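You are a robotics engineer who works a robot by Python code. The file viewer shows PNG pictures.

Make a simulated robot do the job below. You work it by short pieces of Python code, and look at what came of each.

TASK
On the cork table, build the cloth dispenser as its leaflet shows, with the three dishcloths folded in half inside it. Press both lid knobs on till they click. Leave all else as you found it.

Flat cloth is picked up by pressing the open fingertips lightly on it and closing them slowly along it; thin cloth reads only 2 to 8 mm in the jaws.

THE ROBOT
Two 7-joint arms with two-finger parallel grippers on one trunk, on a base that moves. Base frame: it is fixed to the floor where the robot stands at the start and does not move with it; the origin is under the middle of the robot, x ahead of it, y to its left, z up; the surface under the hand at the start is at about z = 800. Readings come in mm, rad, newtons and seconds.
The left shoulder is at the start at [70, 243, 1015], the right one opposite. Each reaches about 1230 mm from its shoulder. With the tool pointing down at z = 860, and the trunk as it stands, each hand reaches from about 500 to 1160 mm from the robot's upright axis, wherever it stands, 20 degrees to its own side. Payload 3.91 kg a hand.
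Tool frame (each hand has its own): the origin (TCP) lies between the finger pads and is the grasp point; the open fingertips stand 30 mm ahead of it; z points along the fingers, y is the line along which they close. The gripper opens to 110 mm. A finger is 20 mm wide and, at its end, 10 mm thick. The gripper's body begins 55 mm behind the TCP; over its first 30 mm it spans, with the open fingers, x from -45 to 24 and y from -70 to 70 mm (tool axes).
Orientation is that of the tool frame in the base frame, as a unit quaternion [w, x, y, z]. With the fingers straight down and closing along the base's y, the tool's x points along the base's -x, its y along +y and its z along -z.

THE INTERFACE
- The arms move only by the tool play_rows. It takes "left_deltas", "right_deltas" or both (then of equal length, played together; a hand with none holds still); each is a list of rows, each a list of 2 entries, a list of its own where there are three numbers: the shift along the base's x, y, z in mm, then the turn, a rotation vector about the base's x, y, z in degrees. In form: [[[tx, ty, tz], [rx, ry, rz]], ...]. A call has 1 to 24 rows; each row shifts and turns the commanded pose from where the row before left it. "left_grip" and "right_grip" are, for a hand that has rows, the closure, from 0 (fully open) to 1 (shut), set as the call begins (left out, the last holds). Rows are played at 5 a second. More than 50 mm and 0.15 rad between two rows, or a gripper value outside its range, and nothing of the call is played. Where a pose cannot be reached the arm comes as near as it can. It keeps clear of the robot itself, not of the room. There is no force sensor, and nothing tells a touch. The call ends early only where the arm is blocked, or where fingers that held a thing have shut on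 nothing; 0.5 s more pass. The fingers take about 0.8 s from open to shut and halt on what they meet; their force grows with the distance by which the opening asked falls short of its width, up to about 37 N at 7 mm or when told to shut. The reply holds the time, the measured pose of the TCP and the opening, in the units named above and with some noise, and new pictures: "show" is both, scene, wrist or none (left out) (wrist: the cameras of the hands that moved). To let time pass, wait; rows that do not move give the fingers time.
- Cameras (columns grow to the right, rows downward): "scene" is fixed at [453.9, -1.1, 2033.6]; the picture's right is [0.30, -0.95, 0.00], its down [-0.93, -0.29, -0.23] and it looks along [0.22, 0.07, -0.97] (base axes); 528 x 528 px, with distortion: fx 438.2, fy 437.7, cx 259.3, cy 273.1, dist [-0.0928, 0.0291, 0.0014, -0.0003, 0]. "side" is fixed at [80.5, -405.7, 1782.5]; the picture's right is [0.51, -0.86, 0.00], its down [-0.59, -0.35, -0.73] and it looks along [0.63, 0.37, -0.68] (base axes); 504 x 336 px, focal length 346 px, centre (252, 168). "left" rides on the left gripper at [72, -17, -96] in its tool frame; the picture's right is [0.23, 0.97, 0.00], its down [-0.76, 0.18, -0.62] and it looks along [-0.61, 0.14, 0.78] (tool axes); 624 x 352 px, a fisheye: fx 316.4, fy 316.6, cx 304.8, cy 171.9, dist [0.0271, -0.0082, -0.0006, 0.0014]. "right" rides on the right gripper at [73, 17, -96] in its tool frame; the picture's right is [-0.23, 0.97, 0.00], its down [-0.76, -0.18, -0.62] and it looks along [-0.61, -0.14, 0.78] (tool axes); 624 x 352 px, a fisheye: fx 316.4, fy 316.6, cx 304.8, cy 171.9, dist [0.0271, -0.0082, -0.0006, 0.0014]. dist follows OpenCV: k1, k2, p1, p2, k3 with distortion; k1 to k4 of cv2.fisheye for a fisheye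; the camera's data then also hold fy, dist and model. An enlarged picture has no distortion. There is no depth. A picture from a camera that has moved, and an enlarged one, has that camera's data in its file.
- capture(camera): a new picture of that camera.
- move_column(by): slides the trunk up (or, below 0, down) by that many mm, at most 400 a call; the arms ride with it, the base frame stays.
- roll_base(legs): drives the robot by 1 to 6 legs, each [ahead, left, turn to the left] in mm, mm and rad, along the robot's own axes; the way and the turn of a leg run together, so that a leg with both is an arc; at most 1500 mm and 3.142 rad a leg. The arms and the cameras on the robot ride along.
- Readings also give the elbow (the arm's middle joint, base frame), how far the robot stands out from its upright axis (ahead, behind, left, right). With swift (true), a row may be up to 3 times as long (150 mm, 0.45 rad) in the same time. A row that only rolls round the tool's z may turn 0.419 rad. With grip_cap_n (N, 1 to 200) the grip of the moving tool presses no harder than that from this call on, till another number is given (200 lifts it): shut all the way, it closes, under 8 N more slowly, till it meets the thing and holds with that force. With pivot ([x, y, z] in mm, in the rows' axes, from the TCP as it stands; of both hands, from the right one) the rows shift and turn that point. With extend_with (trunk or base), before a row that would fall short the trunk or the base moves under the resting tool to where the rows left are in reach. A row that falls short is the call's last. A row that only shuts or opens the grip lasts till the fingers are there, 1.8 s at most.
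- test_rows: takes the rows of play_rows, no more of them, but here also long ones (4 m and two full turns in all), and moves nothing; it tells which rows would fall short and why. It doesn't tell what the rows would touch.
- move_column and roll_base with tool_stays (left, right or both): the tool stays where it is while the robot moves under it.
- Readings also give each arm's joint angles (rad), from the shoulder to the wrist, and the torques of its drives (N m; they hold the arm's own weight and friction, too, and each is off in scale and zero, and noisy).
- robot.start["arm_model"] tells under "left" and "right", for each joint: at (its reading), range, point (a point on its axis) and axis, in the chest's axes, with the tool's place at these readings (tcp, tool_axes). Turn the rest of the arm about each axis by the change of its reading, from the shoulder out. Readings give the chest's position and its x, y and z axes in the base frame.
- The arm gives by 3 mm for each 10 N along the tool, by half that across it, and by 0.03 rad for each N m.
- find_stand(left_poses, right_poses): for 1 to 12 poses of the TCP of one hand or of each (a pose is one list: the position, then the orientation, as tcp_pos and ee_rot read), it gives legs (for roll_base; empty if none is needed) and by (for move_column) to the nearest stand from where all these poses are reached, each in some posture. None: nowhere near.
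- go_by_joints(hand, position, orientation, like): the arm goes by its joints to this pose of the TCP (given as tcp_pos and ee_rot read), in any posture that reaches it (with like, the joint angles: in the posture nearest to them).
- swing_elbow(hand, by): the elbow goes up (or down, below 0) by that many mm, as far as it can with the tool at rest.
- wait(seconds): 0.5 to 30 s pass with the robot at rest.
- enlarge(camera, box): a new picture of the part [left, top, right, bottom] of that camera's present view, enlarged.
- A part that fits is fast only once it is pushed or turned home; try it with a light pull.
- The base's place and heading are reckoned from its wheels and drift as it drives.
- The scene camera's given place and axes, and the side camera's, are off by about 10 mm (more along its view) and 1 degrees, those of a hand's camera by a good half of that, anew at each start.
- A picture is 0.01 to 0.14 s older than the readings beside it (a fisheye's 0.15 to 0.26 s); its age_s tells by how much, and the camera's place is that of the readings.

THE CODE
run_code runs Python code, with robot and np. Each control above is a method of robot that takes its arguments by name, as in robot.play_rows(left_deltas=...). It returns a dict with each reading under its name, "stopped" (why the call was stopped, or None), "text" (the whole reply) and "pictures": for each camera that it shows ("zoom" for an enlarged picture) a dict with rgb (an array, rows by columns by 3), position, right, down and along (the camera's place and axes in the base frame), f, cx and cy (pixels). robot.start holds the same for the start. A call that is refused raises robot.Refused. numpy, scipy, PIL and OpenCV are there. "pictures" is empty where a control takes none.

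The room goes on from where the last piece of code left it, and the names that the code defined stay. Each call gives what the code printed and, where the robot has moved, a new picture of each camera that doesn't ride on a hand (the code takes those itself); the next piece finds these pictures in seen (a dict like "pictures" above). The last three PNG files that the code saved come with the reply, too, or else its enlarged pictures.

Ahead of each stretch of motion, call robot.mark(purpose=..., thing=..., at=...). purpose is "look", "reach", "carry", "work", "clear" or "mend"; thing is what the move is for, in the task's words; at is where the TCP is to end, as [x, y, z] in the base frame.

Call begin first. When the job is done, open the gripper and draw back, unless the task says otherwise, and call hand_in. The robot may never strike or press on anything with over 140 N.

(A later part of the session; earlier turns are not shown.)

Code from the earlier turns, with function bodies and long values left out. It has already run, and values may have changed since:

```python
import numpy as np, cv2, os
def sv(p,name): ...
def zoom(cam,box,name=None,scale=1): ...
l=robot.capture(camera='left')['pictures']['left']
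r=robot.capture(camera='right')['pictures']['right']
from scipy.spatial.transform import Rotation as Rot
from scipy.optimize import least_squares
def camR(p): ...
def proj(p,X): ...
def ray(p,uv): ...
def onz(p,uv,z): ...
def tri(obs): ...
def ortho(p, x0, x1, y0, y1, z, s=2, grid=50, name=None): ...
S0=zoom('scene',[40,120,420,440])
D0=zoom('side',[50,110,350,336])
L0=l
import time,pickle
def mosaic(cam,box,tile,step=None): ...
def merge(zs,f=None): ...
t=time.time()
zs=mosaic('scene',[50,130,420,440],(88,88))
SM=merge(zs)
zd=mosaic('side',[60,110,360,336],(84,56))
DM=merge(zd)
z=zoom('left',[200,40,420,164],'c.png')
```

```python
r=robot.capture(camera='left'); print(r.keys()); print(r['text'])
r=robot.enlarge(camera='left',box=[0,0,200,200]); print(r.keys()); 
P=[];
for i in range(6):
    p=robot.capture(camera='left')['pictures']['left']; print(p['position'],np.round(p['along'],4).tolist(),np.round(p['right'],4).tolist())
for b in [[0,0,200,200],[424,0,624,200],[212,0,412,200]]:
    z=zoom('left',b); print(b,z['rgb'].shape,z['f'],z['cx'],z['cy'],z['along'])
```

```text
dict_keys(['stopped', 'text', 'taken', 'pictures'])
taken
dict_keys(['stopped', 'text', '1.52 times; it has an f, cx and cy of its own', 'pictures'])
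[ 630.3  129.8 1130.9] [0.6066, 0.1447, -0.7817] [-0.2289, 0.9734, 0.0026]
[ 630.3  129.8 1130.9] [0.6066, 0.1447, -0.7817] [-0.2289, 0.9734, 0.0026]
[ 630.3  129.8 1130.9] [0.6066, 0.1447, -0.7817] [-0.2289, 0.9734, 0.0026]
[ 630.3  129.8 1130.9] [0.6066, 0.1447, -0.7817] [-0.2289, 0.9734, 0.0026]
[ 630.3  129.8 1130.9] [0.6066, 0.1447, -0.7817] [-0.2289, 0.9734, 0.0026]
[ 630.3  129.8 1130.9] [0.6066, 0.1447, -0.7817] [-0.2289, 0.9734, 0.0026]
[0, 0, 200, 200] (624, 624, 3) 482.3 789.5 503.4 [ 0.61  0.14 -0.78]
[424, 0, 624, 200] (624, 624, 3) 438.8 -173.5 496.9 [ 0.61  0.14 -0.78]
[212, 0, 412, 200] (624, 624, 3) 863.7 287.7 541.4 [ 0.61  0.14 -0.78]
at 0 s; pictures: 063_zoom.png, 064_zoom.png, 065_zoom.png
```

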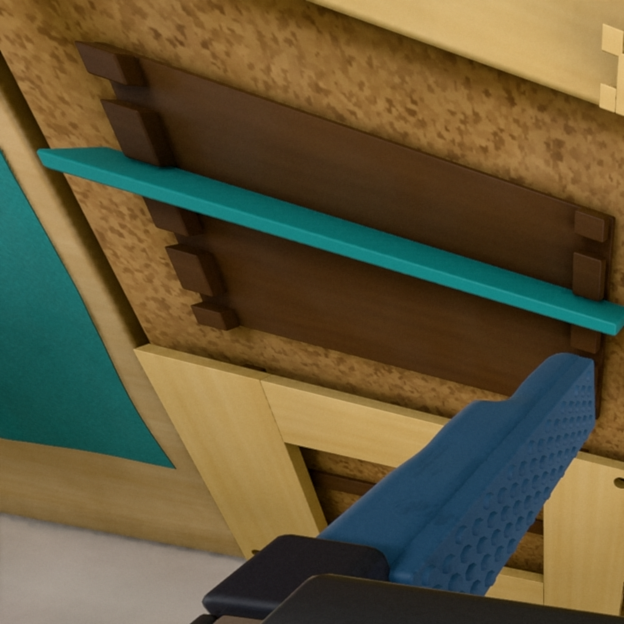

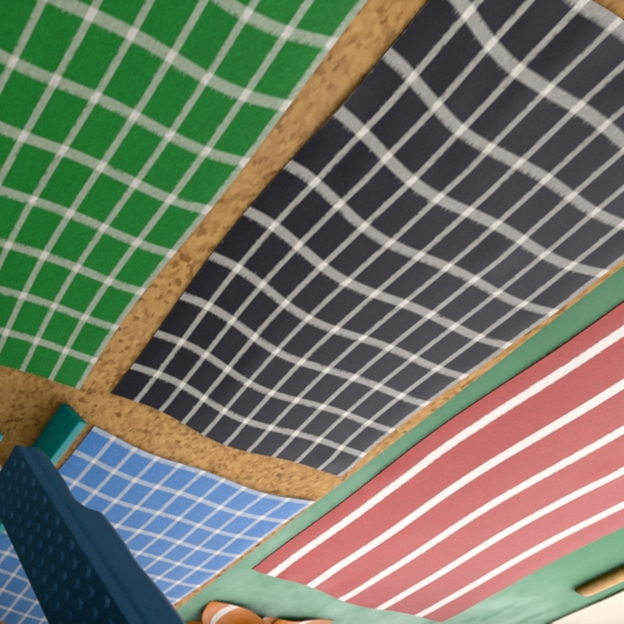

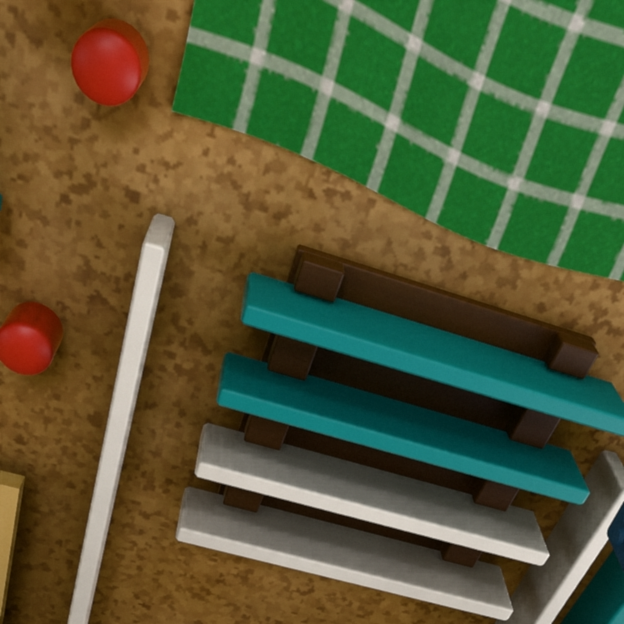

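```python
def handmos(cam,f=900):
    zs=mosaic(cam,[0,0,624,280],(156,156))
    m=merge(zs,f)
    return m
LM0=handmos('left'); RM0=handmos('right')
print(LM0['rgb'].shape,RM0['rgb'].shape)
def corkmask(im):
    hsv=cv2.cvtColor(cv2.GaussianBlur(im,(0,0),1.5),cv2.COLOR_RGB2HSV)
    g=cv2.cvtColor(im,cv2.COLOR_RGB2GRAY).astype(np.float32)
    m=(hsv[...,0]>=12)&(hsv[...,0]<=22)&(hsv[...,1]>100)&(hsv[...,2]>45)
    return m
def feat(im):
    g=cv2.cvtColor(im,cv2.COLOR_RGB2GRAY).astype(np.float32)+5
    g=np.log(g); h=cv2.GaussianBlur(g,(0,0),1.0)-cv2.GaussianBlur(g,(0,0),6)
    return h
REG=(400,1120,-280,680)
def orth(p,z=800,s=2,reg=REG):
    im=ortho(p,*reg,z,s,0)
    return im
O={k:orth(p) for k,p in dict(S=SM,D=DM,L=LM0,R=RM0).items()}
sift=cv2.SIFT_create(20000,contrastThreshold=0.02)
KP={}
for k,im in O.items():
    h=(feat(im)*500+128).clip(0,255).astype(np.uint8)
    m=cv2.erode(corkmask(im).astype(np.uint8),np.ones((9,9),np.uint8))
    KP[k]=sift.detectAndCompute(h,m); print(k,len(KP[k][0]))
def o2w(q,z=800,s=2,reg=REG): 
    q=np.atleast_2d(q); return np.c_[reg[1]-q[:,1]/s,reg[3]-q[:,0]/s,np.full(len(q),z)]
MT={}
for a,b in ['SD','SL','DL','SR','DR','LR']:
    mm=cv2.BFMatcher().knnMatch(KP[a][1],KP[b][1],k=2)
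    g=[m for m,n in mm if m.distance<0.8*n.distance]
    A=np.array([KP[a][0][m.queryIdx].pt for m in g]);B=np.array([KP[b][0][m.trainIdx].pt for m in g])
    k=np.linalg.norm(A-B,axis=1)<160; A=A[k];B=B[k]
    H,inl=cv2.findHomography(A,B,cv2.RANSAC,2.0); inl=inl.ravel()>0
    MT[a+b]=(o2w(A[inl]),o2w(B[inl])); print(a,b,len(g),inl.sum(),(MT[a+b][1]-MT[a+b][0]).mean(0))
sv(cv2.resize(np.vstack([np.hstack([O['S'],O['D']]),np.hstack([O['L'],O['R']])]),None,fx=.4,fy=.4,interpolation=cv2.INTER_AREA),'a.png')
```

```text
(1650, 3109, 3) (1650, 3109, 3)
S 10310
D 8376
L 8247
R 3324
S D 2250 2093 [35.33  8.53  0.  ]
S L 2603 2466 [32.68 14.5   0.  ]
D L 1936 1811 [-6.09  6.75  0.  ]
S R 893 729 [22.43 17.88  0.  ]
D R 657 513 [-7.95 14.87  0.  ]
L R 757 608 [ 0.51 13.68  0.  ]
at 0 s; pictures: a.png
```

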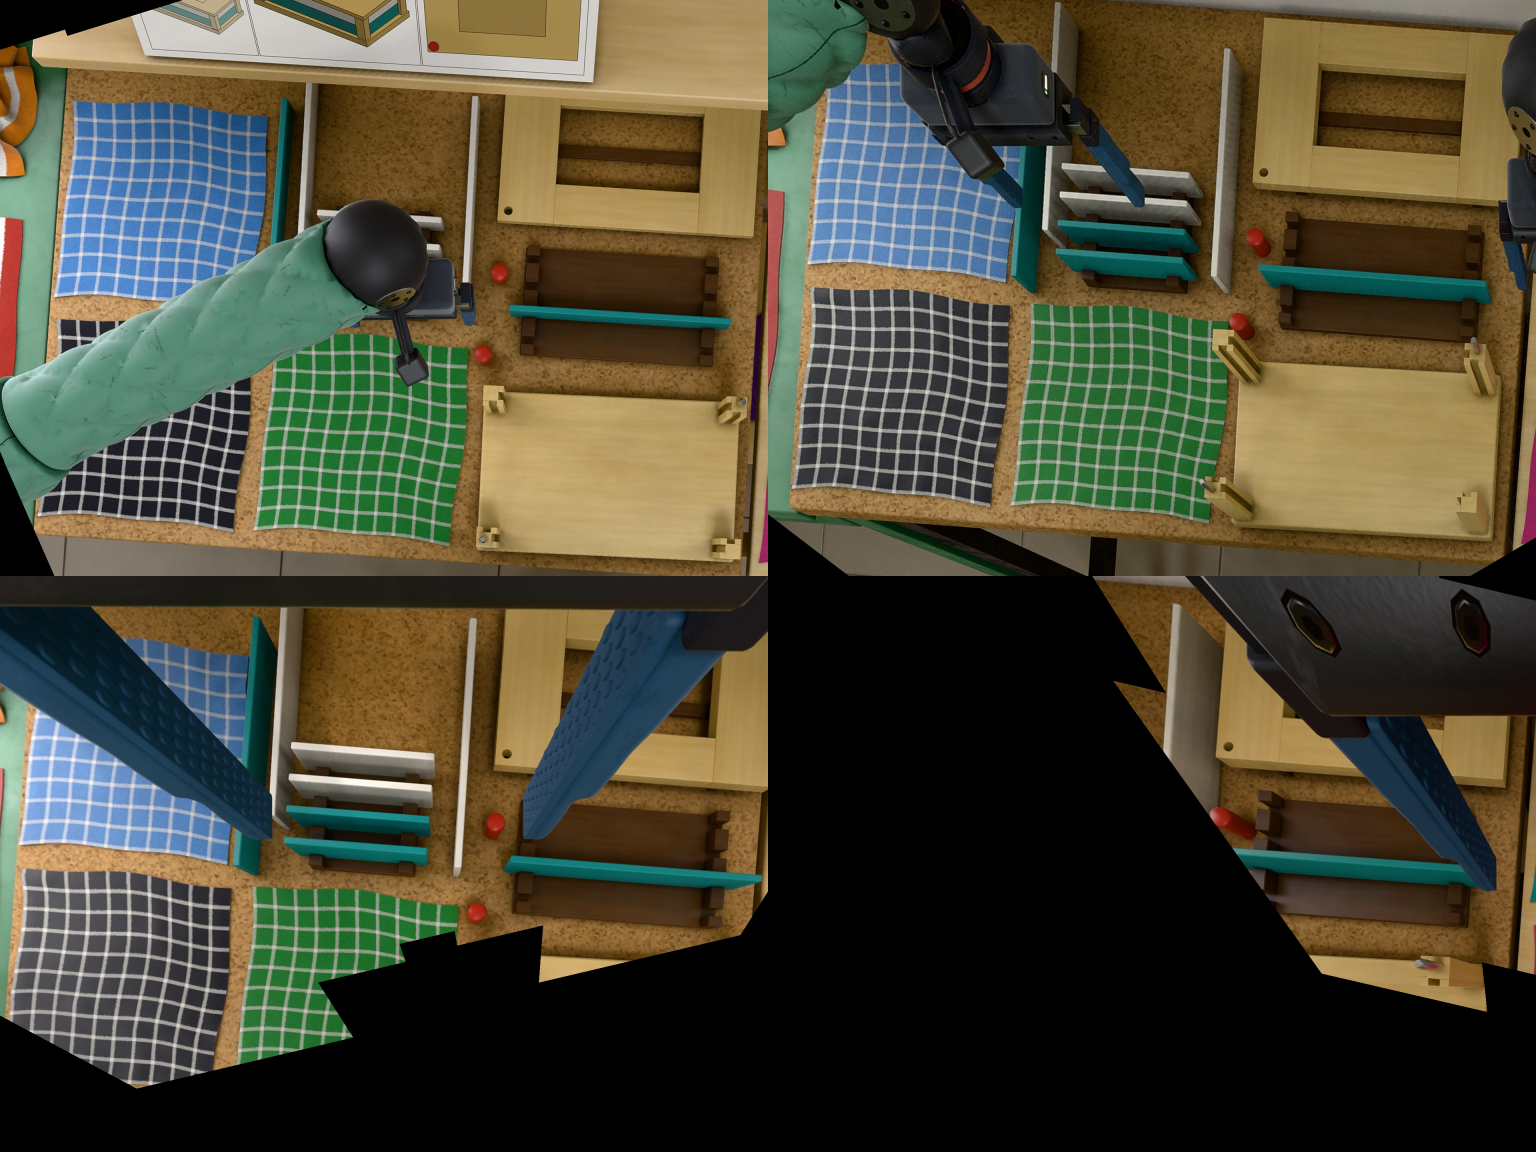

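```python
def adj(p,d):
    # d: world shift(3), world rotvec in deg(3) about the camera centre
    o=dict(p); Rm=Rot.from_rotvec(np.radians(d[3:6])).as_matrix(); M=camR(p)@Rm.T
    o['position']=np.array(p['position'])+d[:3]; o['right'],o['down'],o['along']=M; return o
CAM=dict(S=SM,D=DM,L=LM0,R=RM0)
OBS={k:(proj(CAM[k[0]],v[0]),proj(CAM[k[1]],v[1])) for k,v in MT.items()}
def res(x):
    c={k:adj(CAM[k],x[6*i:6*i+6]) for i,k in enumerate('SDLR')}; zt=x[24]; out=[]
    for k,(a,b) in OBS.items():
        out.append(((onz(c[k[0]],a,zt)-onz(c[k[1]],b,zt))[:,:2]/0.5).ravel())
    sg=np.r_[[10,10,10,1,1,1]*2,[4,4,4,.5,.5,.5]*2]
    return np.r_[np.concatenate(out),x[:24]/sg,(zt-800)/10]
s=least_squares(res,np.r_[np.zeros(24),800],loss='soft_l1'); X0=s.x
print(X0[:24].reshape(4,6),X0[24],np.sqrt(np.mean(s.fun[:-25]**2))*.5)
CC={k:adj(CAM[k],X0[6*i:6*i+6]) for i,k in enumerate('SDLR')}
def crop(p,X,half=30,size=500,name=None,marks=None,grid=True):
    # crop around the projection of X, half = half width in mm; returns a camera dict for the crop
    X=np.array(X,float); uv=proj(p,X)[0]; dist=np.dot(X-p['position'],p['along']); hp=half*p['f']/dist
    s=size/(2*hp); M=np.array([[s,0,size/2-s*uv[0]],[0,s,size/2-s*uv[1]]])
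    o=dict(p); o.update(rgb=cv2.warpAffine(p['rgb'],M,(size,size),flags=cv2.INTER_CUBIC),f=p['f']*s,cx=p['cx']*s+M[0,2],cy=p['cy']*s+M[1,2])
    return o
def look(p,X,half=30,size=500,up=None):
    # virtual pinhole camera that looks straight at X
    X=np.array(X,float); a=X-p['position']; d=np.linalg.norm(a); a/=d
    r=np.array(p['right']) if up is None else np.cross(-np.array(up,float),a)
    r=r-a*np.dot(r,a); r/=np.linalg.norm(r); dn=np.cross(a,r)
    o=dict(position=p['position'],right=r,down=dn,along=a,f=size/2/half*d,cx=size/2,cy=size/2)
    u,v=np.meshgrid(np.arange(size),np.arange(size)); D=ray(o,np.c_[u.ravel(),v.ravel()])
    uv=proj(p,p['position']+D*500).astype(np.float32).reshape(size,size,2)
    o['rgb']=cv2.remap(p['rgb'],uv[...,0],uv[...,1],cv2.INTER_CUBIC); return o
def draw(p,segs,col=(255,0,255),im=None):
    im=p['rgb'].copy() if im is None else im
    for a,b in segs:
        q=proj(p,np.linspace(a,b,2 if p.get('model') is None else 10))
        if np.abs(q).max()<1e5: cv2.polylines(im,[np.round(q*16).astype(np.int32)],False,col,1,cv2.LINE_AA,4)
    return im
def ticks(im,st=50):
    im=im.copy(); h,w=im.shape[:2]
    for u in range(0,w,st): cv2.line(im,(u,0),(u,6),(255,255,0),1)
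    for v in range(0,h,st): cv2.line(im,(0,v),(6,v),(255,255,0),1)
    return im
def sheet(ims,cols,name):
    ims=[i['rgb'] if isinstance(i,dict) else i for i in ims]
    while len(ims)%cols: ims.append(np.zeros_like(ims[0]))
    sv(np.vstack([np.hstack(ims[i:i+cols]) for i in range(0,len(ims),cols)]),name)
def q2R(q): return Rot.from_quat([q[1],q[2],q[3],q[0]]).as_matrix()
def R2q(R): q=Rot.from_matrix(R).as_quat(); return [q[3],q[0],q[1],q[2]]
def boxsegs(lo,hi,R=np.eye(3),t=np.zeros(3)):
    import itertools
    c=[np.array(v,float) for v in itertools.product(*zip(lo,hi))]; o=[]
    for i in range(8):
        for j in range(i+1,8):
            if bin(i^j).count('1')==1: o.append((R@c[i]+t,R@c[j]+t))
    return o
st=robot.start
ims=[]
for h,k in (('left','L'),('right','R')):
    t=np.array(st[h+'_tcp_pos']); R=q2R(st[h+'_ee_rot']); print(t,st[h+'_ee_rot'])
    sg=boxsegs([-10,55,0],[10,65,30],R,t)+boxsegs([-10,-65,0],[10,-55,30],R,t)
    for sgn in (1,-1):
        for c in ('S','D',k):
            v=look(CC[c],t+R@[0,60*sgn,15],30,400); ims.append(draw(v,sg))
sheet(ims,3,'a.png')
```

```text
[[ 107.07 -128.36 -667.19    0.39   -1.03   -0.52]
 [ 385.32  170.6  -484.26    0.23    0.43    0.15]
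 [ -22.2  -226.3    -2.98   -0.41    0.13    0.09]
 [   0.76  108.54   55.54   -0.24   -0.18   -0.06]] 1044.7574409879962 0.04191933553167342
[ 702.5  147.7 1034.7] [0.0, 0.0, 1.0, 0.001]
[ 671.3 -339.1  956.7] [-0.001, 0.0, 1.0, 0.0]
at 0 s; pictures: a.png
```

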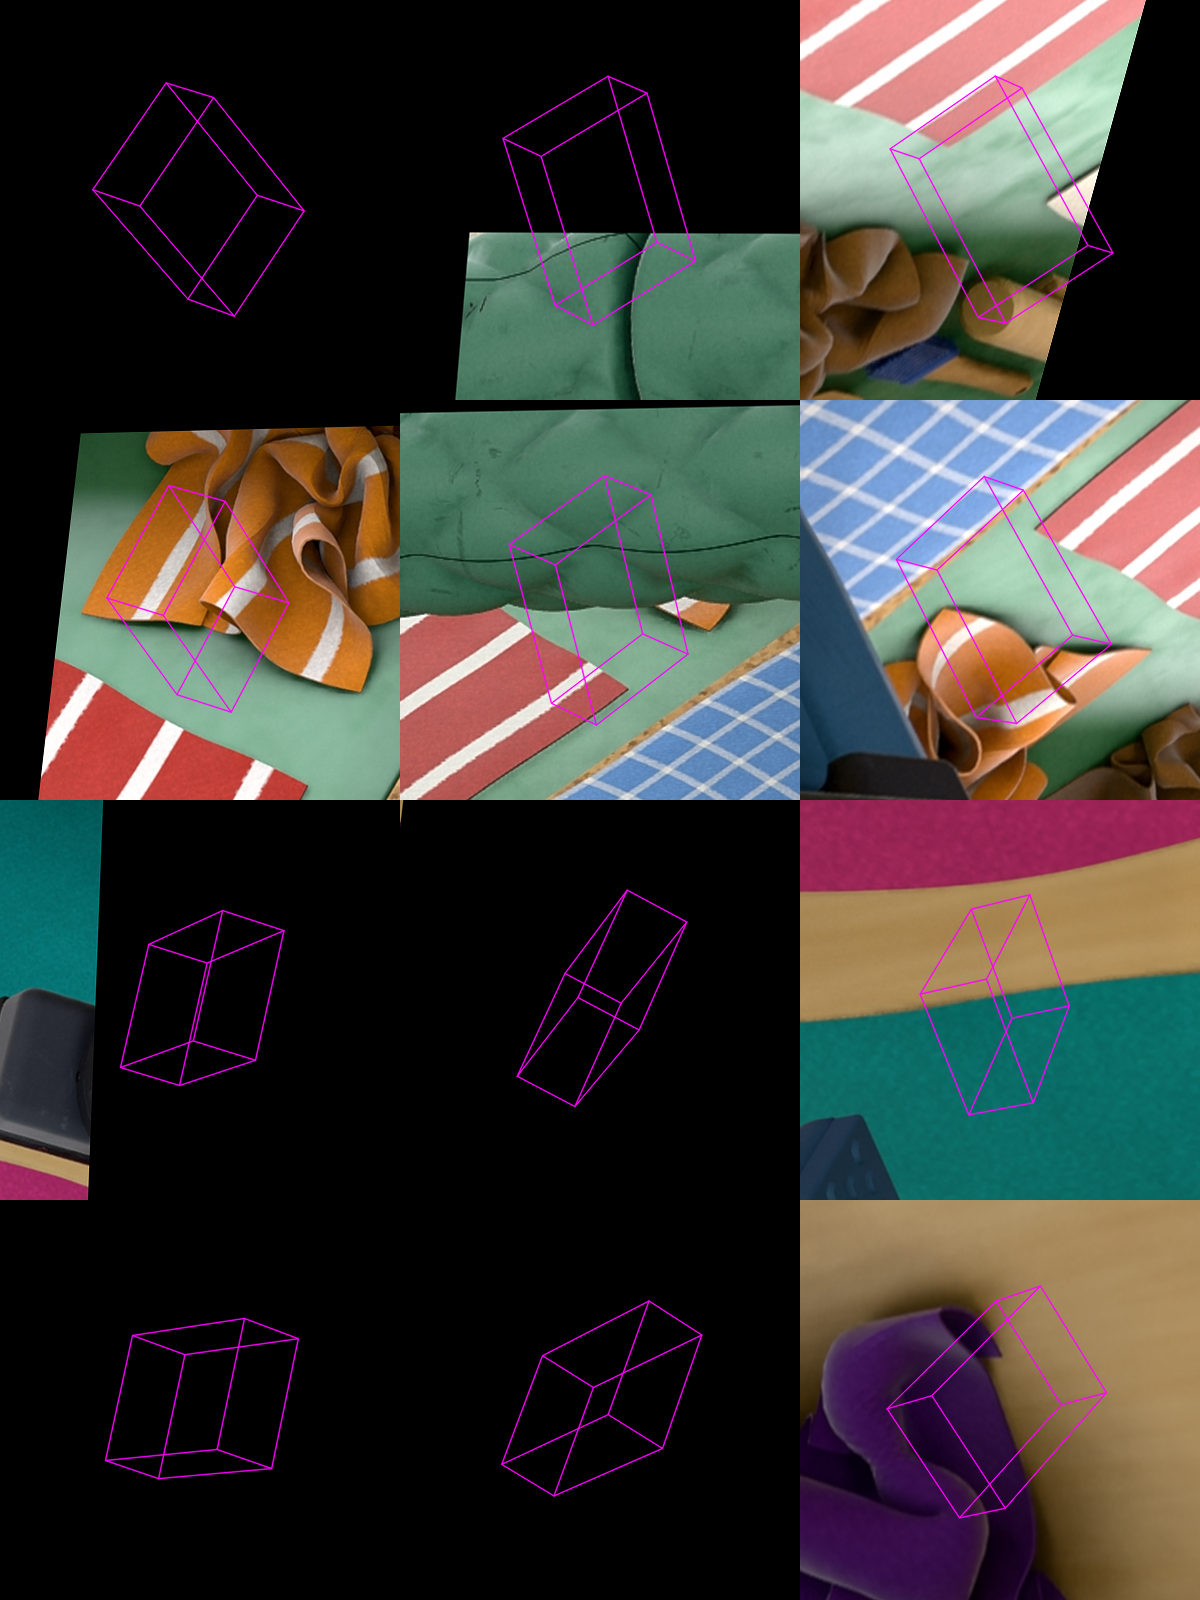

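```python
def res(x):
    c={k:adj(CAM[k],x[6*i:6*i+6]) for i,k in enumerate('SDLR')}; zt=x[24]; out=[]
    sc=(c['S']['position'][2]-zt)/1233.
    for k,(a,b) in OBS.items():
        out.append(((onz(c[k[0]],a,zt)-onz(c[k[1]],b,zt))[:,:2]/0.5/sc).ravel())
    sg=np.r_[[10,10,10,1,1,1]*2,[4,4,4,.5,.5,.5]*2]
    return np.r_[np.concatenate(out),x[:24]/sg,(zt-800)/10]
s=least_squares(res,np.r_[np.zeros(24),800],x_scale='jac'); X0=s.x
print(X0[:24].reshape(4,6),X0[24],np.sqrt(np.mean(s.fun[:-25]**2))*.5)
CC={k:adj(CAM[k],X0[6*i:6*i+6]) for i,k in enumerate('SDLR')}
ims=[]
for h,k in (('left','L'),('right','R')):
    t=np.array(st[h+'_tcp_pos']); R=q2R(st[h+'_ee_rot'])
    sg=boxsegs([-10,55,0],[10,65,30],R,t)+boxsegs([-10,-65,0],[10,-55,30],R,t)
    for sgn in (1,-1):
        for c in ('S','D',k):
            v=look(CC[c],t+R@[0,60*sgn,15],30,400); ims.append(draw(v,sg))
sheet(ims,3,'a.png')
```

```text
[[-3.85  3.48  8.51  0.39 -1.03 -0.47]
 [ 5.02  2.67 -1.82  0.23  0.43  0.2 ]
 [ 0.35 -0.85 -3.31 -0.41  0.13  0.14]
 [-0.54 -0.13  0.85 -0.24 -0.18 -0.02]] 808.6803534058876 0.16068828385018913
at 0 s; pictures: a.png
```

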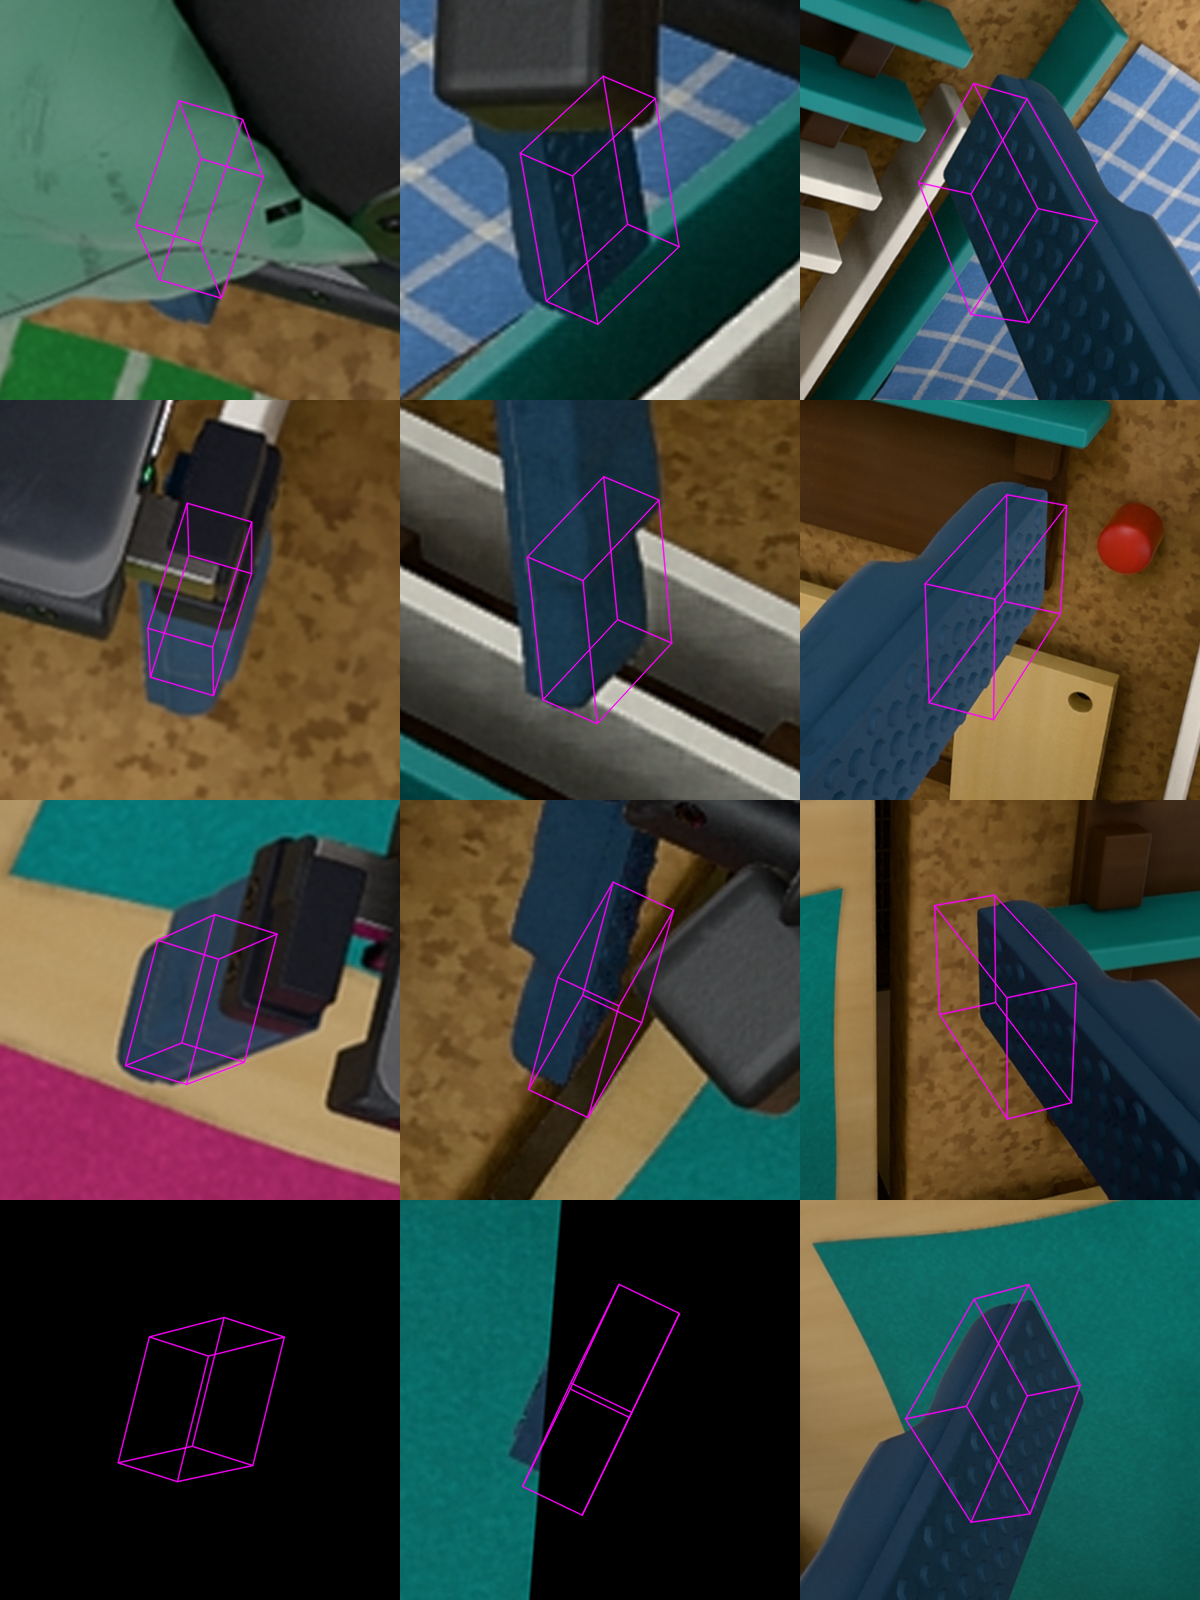

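```python
FO={}
for h,k,pts in (('left','L',{1:[(197,76),(144,178)],-1:[(247,91),(243,195)]}),('right','R',{1:[(179,108),(182,218)],-1:[(232,101),(283,201)]})):
    t=np.array(st[h+'_tcp_pos']); R=q2R(st[h+'_ee_rot']); P=[];U=[]
    for sgn in (1,-1):
        v=look(CC[k],t+R@[0,60*sgn,15],30,400)
        for uv,xx in zip(pts[sgn],(10,-10)):
            U.append(proj(CC[k],v['position']+ray(v,uv)[0]*100)[0]); P.append(t+R@[xx,55*sgn,30])
    FO[k]=(np.array(P),np.array(U))
def res2(x):
    r=res(x); o=[]
    for i,k in ((2,'L'),(3,'R')):
        c=adj(CAM[k],x[6*i:6*i+6]); P,U=FO[k]
        o.append((np.cross(ray(c,U),P-c['position'])/0.6).ravel())
    return np.r_[r,np.concatenate(o)]
s=least_squares(res2,X0,x_scale='jac'); X1=s.x
print(X1[:24].reshape(4,6),X1[24],s.fun[-24:].reshape(-1,3)*.6)
CC={k:adj(CAM[k],X1[6*i:6*i+6]) for i,k in enumerate('SDLR')}; ZT=X1[24]
ims=[]
for h,k in (('left','L'),('right','R')):
    t=np.array(st[h+'_tcp_pos']); R=q2R(st[h+'_ee_rot'])
    sg=boxsegs([-10,55,0],[10,65,30],R,t)+boxsegs([-10,-65,0],[10,-55,30],R,t)
    for sgn in (1,-1):
        for c in ('S','D',k):
            v=look(CC[c],t+R@[0,60*sgn,20],20,400); ims.append(draw(v,sg))
sheet(ims,3,'a.png')
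# shelf
k=2225/2089
a=onz(CC['S'],np.array([[440,55],[2080,625]])*k,0); 
sc=robot.start['pictures']['scene']; sd=robot.start['pictures']['side']
sc=adj(sc,X1[:6]); sd=adj(sd,X1[6:12])
print('shelf corner',tri([(sc,(123.5,131)),(sd,(164,78.5))]))
print('leaflet br',tri([(sc,(334,202.5)),(sd,(284,127))]),'tr',tri([(sc,(381,71)),(sd,(316,27))]))
```

```text
[[ -1.     4.72  12.29   0.39  -1.03  -0.87]
 [  0.66   1.74  -1.13   0.23   0.43  -0.2 ]
 [  6.24   0.61 -10.36  -0.41   0.14  -0.26]
 [  1.74  -3.78  -7.08  -0.24  -0.18  -0.42]] 797.8505964277106 [[ 0.16  0.55  0.42]
 [-0.28 -0.05 -0.22]
 [-0.08  0.32 -0.14]
 [-0.07 -1.42  0.41]
 [-0.39  0.35 -0.07]
 [-0.35 -0.11 -0.27]
 [ 0.3   0.55 -0.16]
 [ 0.47 -0.21  0.44]]
shelf corner (array([ 926.05,  479.49, 1140.67]), [1.816827739740313, 1.81682773974023])
leaflet br (array([ 887.4 ,  -43.5 , 1132.79]), [0.05722743049239298, 0.057227430492493486]) tr (array([1041.6 ,  -52.58, 1393.1 ]), [0.8290226351339215, 0.8290226351337653])
at 0 s; pictures: a.png
```

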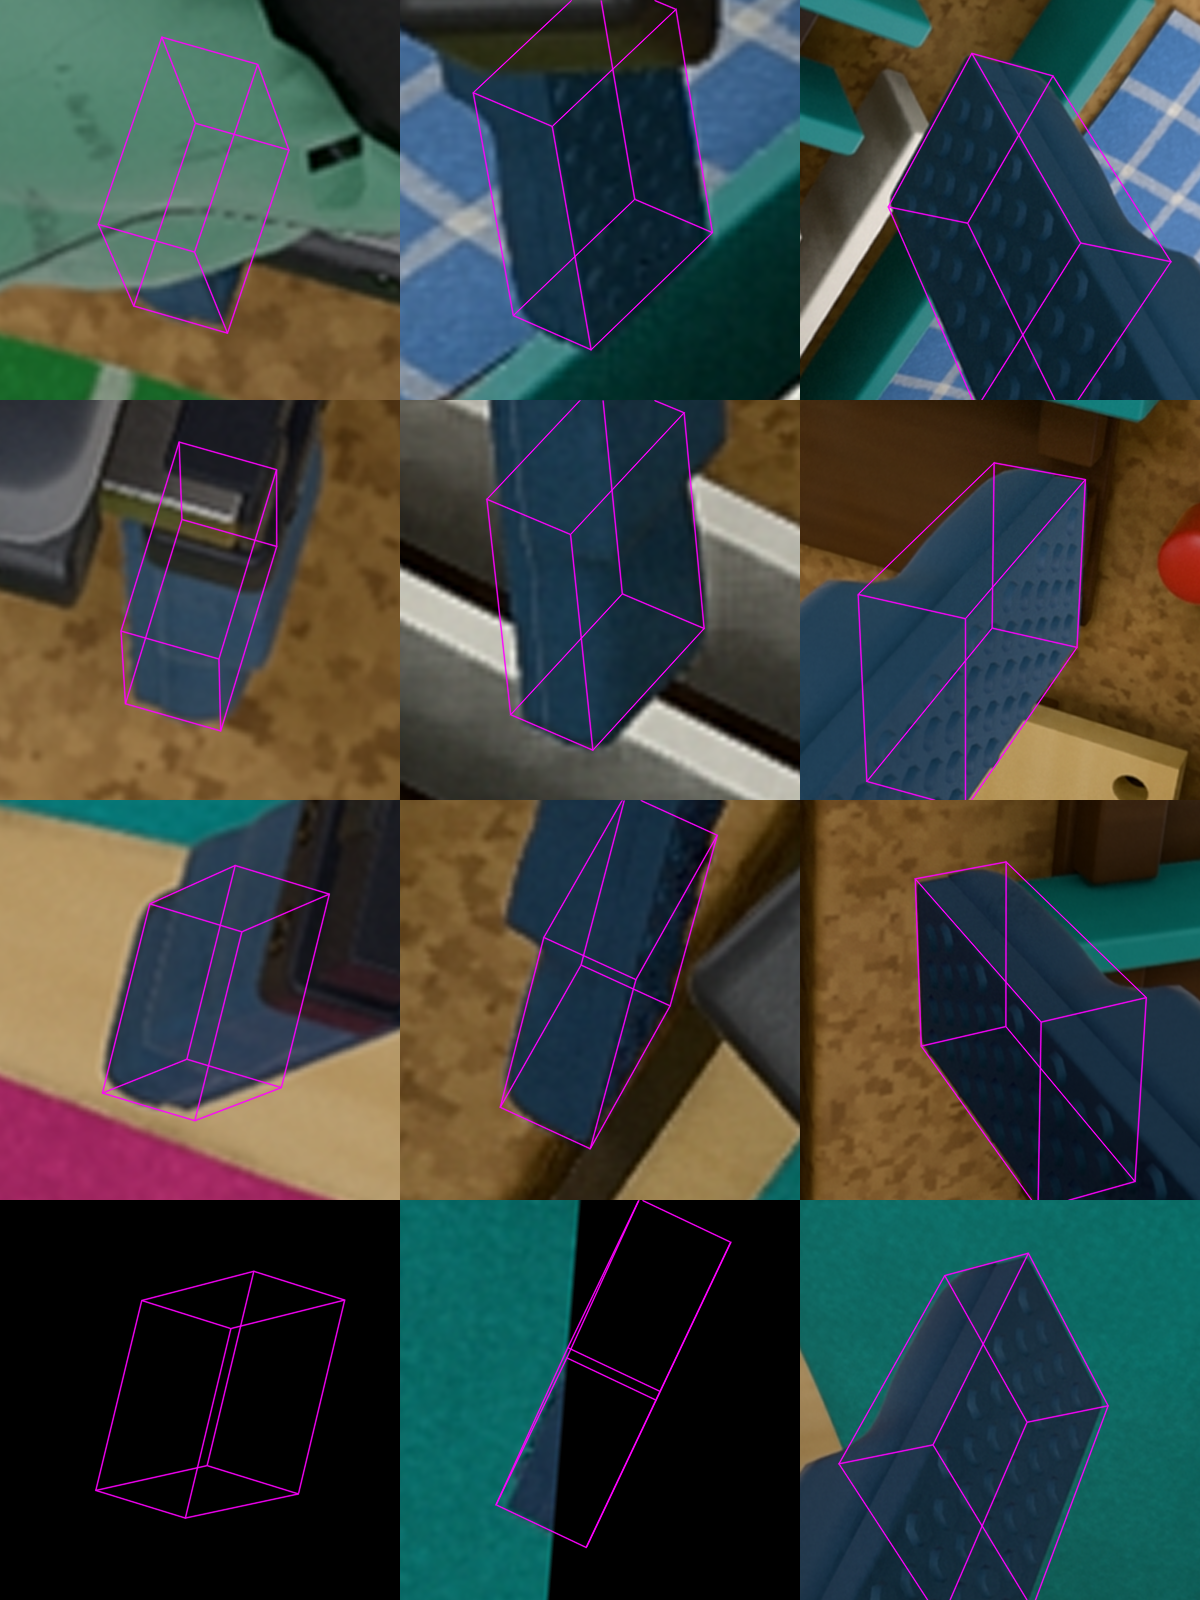

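```python
S=CC['S'];D=CC['D'];LC=CC['L'];RC=CC['R']
k=2225/2089
pinA=tri([(S,np.array([1031,1363])*k),(D,(707,845))]); pinB=tri([(S,np.array([1747,1224])*k),(D,(1402,876))]); print(pinA,pinB)
pc=tri([(S,np.array([1150,1001])*k),(D,(927,624))]); pd=tri([(S,np.array([1642,1611])*k),(D,(1214,1215))]); print(pc,pd)
PO=[pinA[0]+[5,-5,-25],pc[0]+[-10,-10,-5],pinB[0]+[-5,5,-25],pd[0]+[10,10,-5]]
V=[]
for c in (S,D):
    for P in PO: V.append(look(c,P,30,450))
sheet([ticks(v['rgb']) for v in V],4,'a.png')
```

```text
(array([467.17,  83.64, 902.72]), [0.07483086786422431, 0.07483086786407468]) (array([ 623.08, -220.63,  902.27]), [0.051384312561260845, 0.051384312561253746])
(array([649.29,  80.49, 882.4 ]), [0.20220538685169334, 0.20220538685175876]) (array([ 440.23, -218.14,  880.46]), [0.11078955213135971, 0.11078955213141575])
at 0 s; pictures: a.png
```

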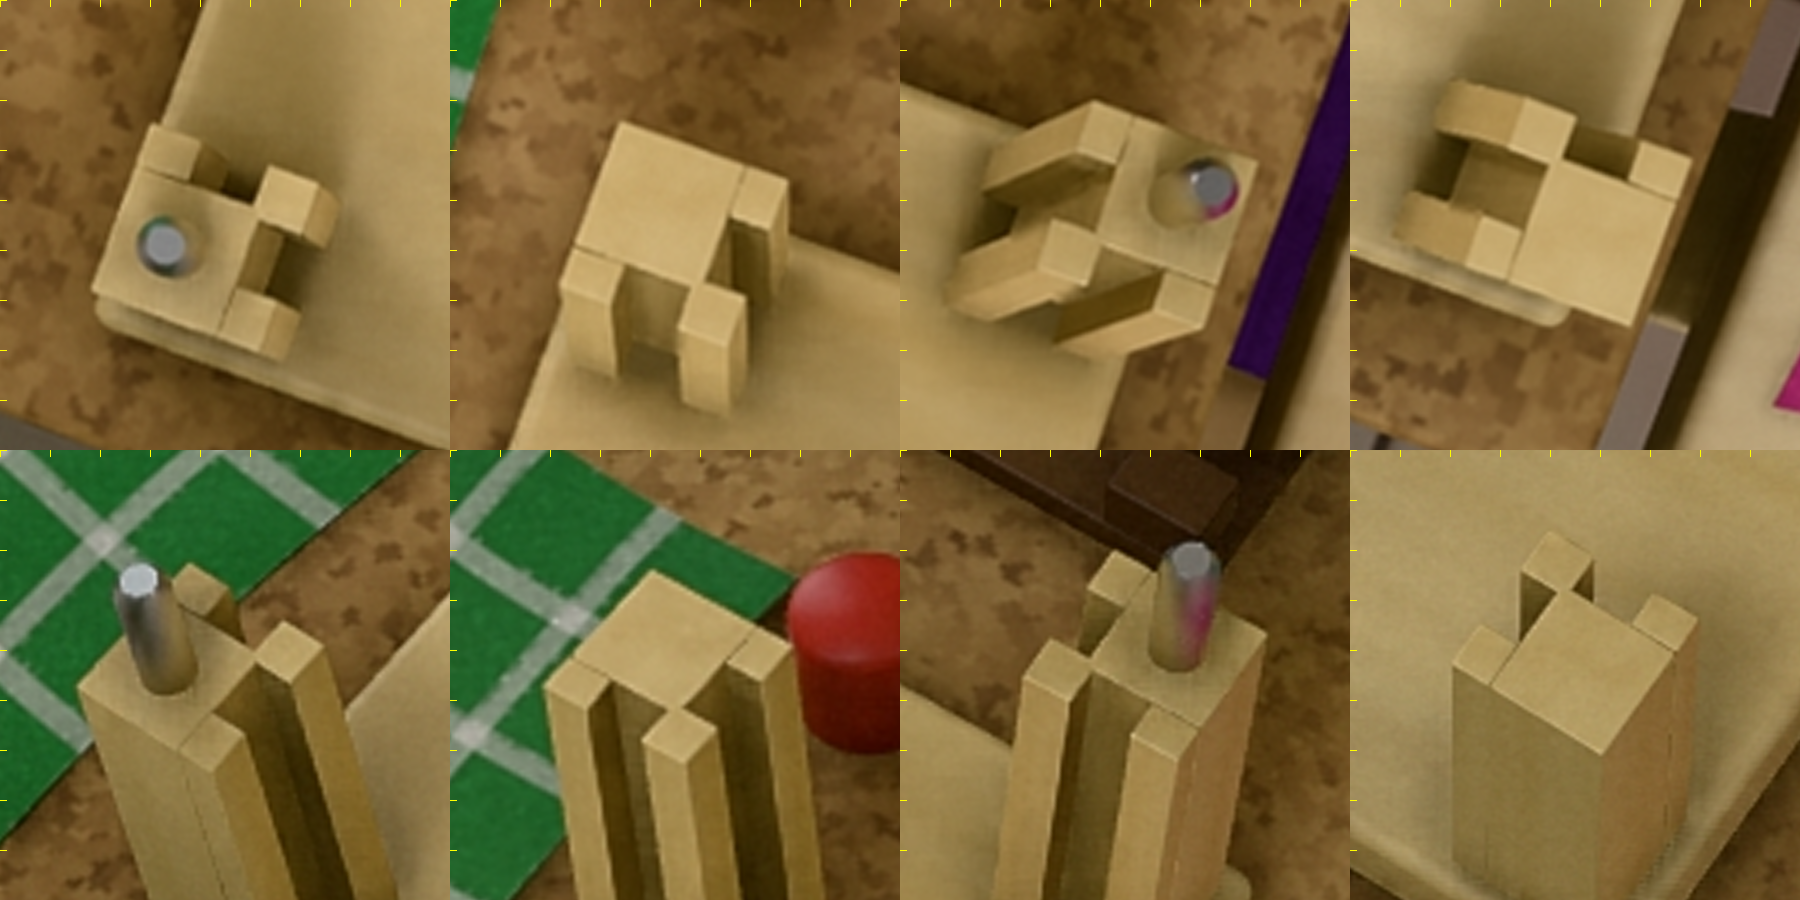

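```python
def Rz(a): return Rot.from_euler('z',a,degrees=True).as_matrix()
# post signs (sx,sy); point code: (i,j) = inset along x, along y: 0, 'c' core, 'w' whole
sg=[(-1,1),(1,1),(1,-1),(-1,-1)]
pk=[(0,(92,289),'00'),(0,(152,123),'w0'),(0,(267,349),'0w'),(0,(256,206),'cc'),
(1,(620,121),'00'),(1,(788,179),'0w'),(1,(561,286),'w0'),(1,(693,283),'cc'),(1,(729,341),'ww'),
(2,(1259,161),'00'),(2,(1094,101),'0w'),(2,(1203,327),'w0'),(2,(1097,238),'cc'),(2,(1038,263),'ww'),
(3,(1631,326),'00'),(3,(1693,158),'w0'),(3,(1466,260),'0w'),(3,(1562,160),'cc'),(3,(1526,97),'ww'),
(4,(78,687),'00'),(4,(213,772),'0w'),(4,(322,647),'ww'),(4,(256,663),'cc'),
(5,(653,570),'00'),(5,(793,649),'0w'),(5,(545,685),'w0'),(5,(679,708),'cc'),(5,(684,764),'ww'),
(6,(1267,633),'00'),(6,(1178,759),'w0'),(6,(1093,660),'cc'),(6,(1024,677),'ww'),
(7,(1603,753),'00'),(7,(1698,619),'w0'),(7,(1453,664),'0w'),(7,(1568,590),'cc'),(7,(1553,531),'ww')]
def f(x):
    cx,cy,yaw,a,b,z,c,w=x; d={'0':0,'c':c,'w':w}; o=[]
    for i,uv,code in pk:
        sx,sy=sg[i%4]; P=Rz(yaw)@[sx*(a-d[code[0]]),sy*(b-d[code[1]]),z]+[cx,cy,0]
        o.append((proj(V[i],P)[0]-(np.array(uv)-[450*(i%4),450*(i//4)]))/7.5)
    return np.concatenate(o)
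s=least_squares(f,[545,-68,-2,100,160,880,17,24]); print(s.x,np.abs(s.fun).max(),s.fun.std()); BX=s.x
for p in (pinA,pinB): print(Rz(-BX[2])@(p[0]-[BX[0],BX[1],0]))
# base plate: bottom of inner lips
print(onz(V[1],(729-450,341),BX[5]), tri([(V[1],(730-450,415)),(D,(944,742))]))
# slat ends
def T(a,b): return tri([(S,np.array(a)*k),(D,b)])[0]
E={'tealR_l':T((1265,843),(1075,577)),'tealR_r':T((1768,1027),(1482,793)),'greyA_far':T((1327,376),(1231,304))}
print(E)
E['greyA_near']=onz(D,(990,549),828); E['tealL_near']=onz(D,(680,408),828); E['tealL_far']=onz(S,np.array([916,264])*k,828)
E['greyB_near']=onz(D,(779,378),828);E['greyB_far']=onz(D,(1024,168),828)
print(E)
V2=[]
for n in ['tealR_l','tealR_r','greyA_near','greyA_far']:
    for c in (S,D,LC): V2.append(look(c,E[n]-[0,0,10],30,400))
sheet([ticks(v['rgb']) for v in V2],3,'a.png')
```

```text
[545.06 -68.56  -3.52  95.8  155.84 881.16  17.03  23.59] 1.0005401249675212 0.2749438430743963
[-87.09 147.12 902.72]
[  87.22 -147.    902.27]
[625.75  58.99 881.16] (array([625.53,  58.84, 816.24]), [0.207843275989592, 0.2078432759897216])
{'tealR_l': array([753.76,  50.29, 834.12]), 'tealR_r': array([ 733.  , -221.84,  835.  ]), 'greyA_far': array([1019.63,   90.03,  827.89])}
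{'tealR_l': array([753.76,  50.29, 834.12]), 'tealR_r': array([ 733.  , -221.84,  835.  ]), 'greyA_far': array([1019.63,   90.03,  827.89]), 'greyA_near': array([751.16, 109.89, 828.  ]), 'tealL_near': array([751.91, 352.91, 828.  ]), 'tealL_far': array([1020.18,  328.01,  828.  ]), 'greyB_near': array([806.64, 314.19, 828.  ]), 'greyB_far': array([1075.59,  294.94,  828.  ])}
at 0 s; pictures: a.png
```

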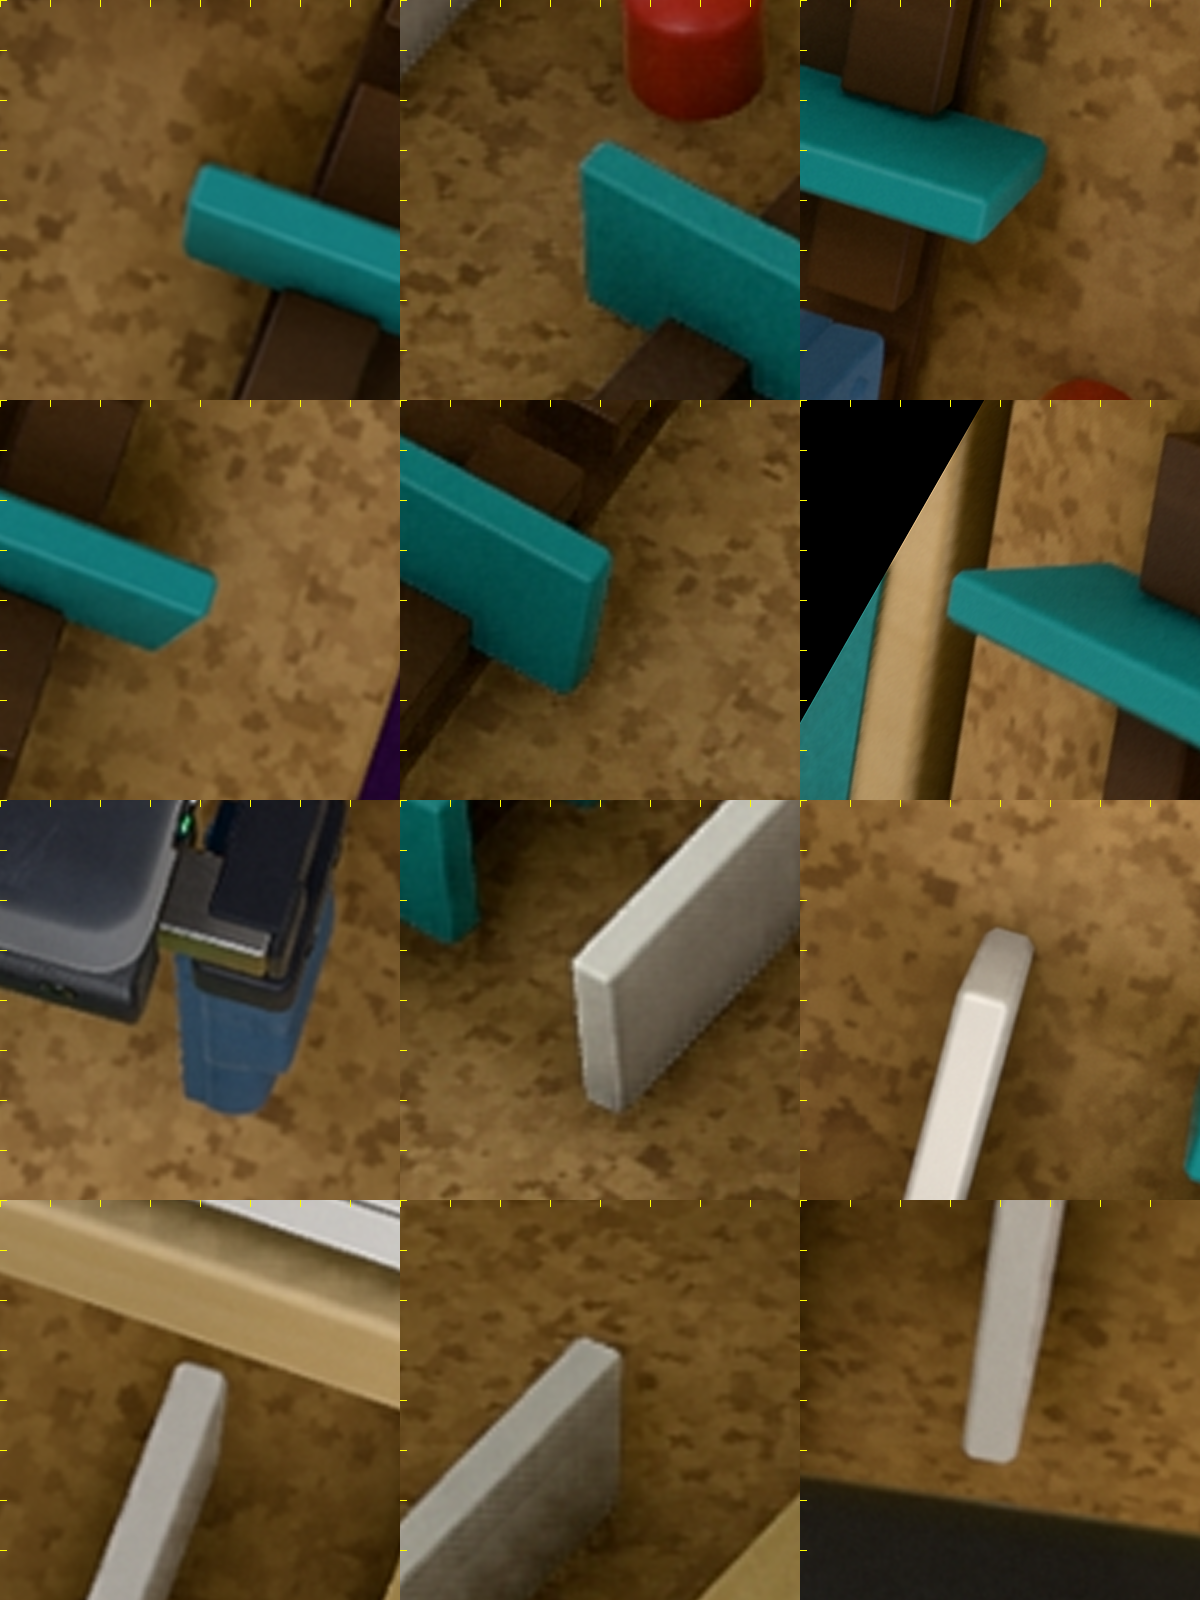

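```python
from scipy.ndimage import map_coordinates
import itertools
def samp(im,uv):
    return np.stack([map_coordinates(im[...,c],[uv[...,1],uv[...,0]],order=1,output=np.float32) for c in range(3)],-1)
def is_teal(c):
    return (c[...,1]>c[...,0]*1.8+8)&(c[...,2]>c[...,1]*0.72)&(c[...,2]<c[...,1]*1.25)
def is_grey(c):
    mx=c.max(-1);mn=c.min(-1); return (mx>55)&((mx-mn)<0.36*mx)
def sil_edges(dim,R,t,cpos):
    h=np.array(dim)/2; cl=R.T@(cpos-t); o=[]
    for ax in range(3):
        a,b=[i for i in range(3) if i!=ax]
        for sa in(-1,1):
            for sb in(-1,1):
                fa=sa*cl[a]>h[a]; fb=sb*cl[b]>h[b]
                if fa!=fb: o.append((ax,a,b,sa,sb))
    return o
def fitbox(cams,pose,x0,colfn,rad=0.8,rngs=(4,2,1.2),prior=None,verbose=False):
    # pose(x)->dim,R,t ; rounded edges of radius rad
    x=np.array(x0,float)
    for rng in rngs:
        dim,R,t=pose(x); data=[]
        for c in cams:
            mmpx=np.dot(t-c['position'],c['along'])/c['f']
            for ax,a,b,sa,sb in sil_edges(dim,R,t,c['position']):
                n=max(4,min(40,int(dim[ax]/2))); u=np.zeros((n,3)); m=1-2*1.6/dim[ax]
                u[:,ax]=np.linspace(-m,m,n); u[:,a]=sa;u[:,b]=sb
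                P=(u*np.array(dim)/2)@R.T+t; q=proj(c,P); tg=q[-1]-q[0]
                if np.linalg.norm(tg)<2: continue
                tg/=np.linalg.norm(tg); nn=np.array([-tg[1],tg[0]])
                # outward normal
                e=R[:,ax]; vd=P.mean(0)-c['position']; nw=np.cross(e,vd); nw/=np.linalg.norm(nw)
                if nw@(R[:,a]*sa+R[:,b]*sb)<0: nw=-nw
                if nn@(proj(c,P.mean(0)+nw)[0]-proj(c,P.mean(0))[0])<0: nn=-nn
                off=rad*(abs(nw@R[:,a])+abs(nw@R[:,b])-1)
                mp=1/abs(nn@(proj(c,P.mean(0)+nw)[0]-proj(c,P.mean(0))[0]))
                rp=rng/mp+1; ss=np.arange(-rp-4,rp+4.01,0.25); uv=q[:,None,:]+ss[None,:,None]*nn
                H,W=c['rgb'].shape[:2]; ok=(uv[...,0].min(1)>1)&(uv[...,1].min(1)>1)&(uv[...,0].max(1)<W-2)&(uv[...,1].max(1)<H-2)
                col=samp(c['rgb'],uv); g=np.linalg.norm(col[:,8:]-col[:,:-8],axis=2); sm=ss[4:-4]
                ins=colfn(col); good=np.zeros_like(g,bool); good[:,6:-6]=ins[:,:-20]&~ins[:,20:]
                g2=g*good; j=g2.argmax(1); gm=g2.max(1); ok&=gm>12
                for i in np.where(ok)[0]:
                    lo=max(j[i]-4,0); w=g[i,lo:j[i]+5]**4; sj=(w*sm[lo:j[i]+5]).sum()/w.sum()
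                    data.append((c,u[i],q[i]+sj*nn,nn,mp,off))
        byc={}
        for d in data: byc.setdefault(id(d[0]),[]).append(d)
        pk=[(v[0][0],)+tuple(np.array([d[i] for d in v]) for i in range(1,6)) for v in byc.values()]
        def f(x):
            dim,R,t=pose(x); o=[]
            for c,u,q,nn,mp,off in pk:
                o.append((((proj(c,(u*np.array(dim)/2)@R.T+t)-q)*nn).sum(1)*mp-off)/0.2)
            if prior is not None: o.append((x-x0)/np.array(prior))
            return np.concatenate(o)
        s=least_squares(f,x,loss='cauchy',f_scale=max(1,rng)); x=s.x
    return x,len(data),float(np.median(np.abs(s.fun))*.2)
def slatpose(x):
    cx,cy,cz,yaw,roll,pitch,L,Tk,H=x
    return (L,Tk,H),Rz(yaw)@Rot.from_euler('xy',[roll,pitch],degrees=True).as_matrix(),np.array([cx,cy,cz])
def slat0(a,b,ztop,L=273):
    a=np.array(a);b=np.array(b); m=(a+b)/2; return np.array([m[0],m[1],ztop-15,np.degrees(np.arctan2(b[1]-a[1],b[0]-a[0])),0,0,L,8,30])
sh={'ts1':((772,411),(958,508)),'ts2':((807,382),(991,476)),'gs1':((841,352),(1024,444)),'gs2':((875,324),(1055,413))}
SL={'tealR':slat0(E['tealR_r']+[-2,0,0],E['tealR_l']+[-2,0,0],834),'greyA':slat0(E['greyA_near'],E['greyA_far'],828),'tealL':slat0(E['tealL_near'],E['tealL_far'],828),'greyB':slat0(E['greyB_near'],E['greyB_far'],828)}
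for n,(a,b) in sh.items(): SL[n]=slat0(onz(D,b,834),onz(D,a,834),834,153)
imD=D['rgb'].copy(); imL=LC['rgb'].copy()
for n in SL:
    x,nn,e=fitbox([S,D,LC],slatpose,SL[n],is_teal if n[0]=='t' else is_grey,prior=[5,5,3,3,2,1,3,.5,1]); print(n,x,nn,e); SL[n]=x
    dim,R,t=slatpose(x); sgm=boxsegs(-np.array(dim)/2,np.array(dim)/2,R,t); draw(D,sgm,im=imD); draw(LC,sgm,im=imL)
sv(cv2.resize(imD[150:850,650:1500],None,fx=1.6,fy=1.6,interpolation=cv2.INTER_CUBIC),'a.png')
```

```text
tealR [742.47 -85.2  819.72  85.39   1.09   0.06 273.91   7.16  30.97] 351 0.08439673267252573
greyA [883.4   99.21 813.88  -3.84   0.08  -0.08 273.48   7.92  30.78] 314 0.06369504641521036
tealL [885.11 339.52 813.72  -4.85  -1.2    0.09 273.94   7.44  30.35] 199 0.09636792346350792
greyB [940.5  303.46 813.54  -3.72  -1.19   0.13 274.24   7.24  31.09] 162 0.058573354784544174
ts1 [767.66 218.63 819.95  85.36   0.77   0.17 153.67   7.12  31.27] 238 0.07646149658053703
ts2 [801.63 215.99 819.89  85.28   0.66   0.26 153.91   7.03  31.41] 230 0.06303928539274661
gs1 [835.36 213.13 820.11  85.24   0.6    0.29 154.1    7.12  31.19] 209 0.04067255526009908
gs2 [869.35 210.54 819.95  85.18   0.68   0.35 154.3    7.12  30.93] 233 0.055949360297843566
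at 0 s; pictures: a.png
```

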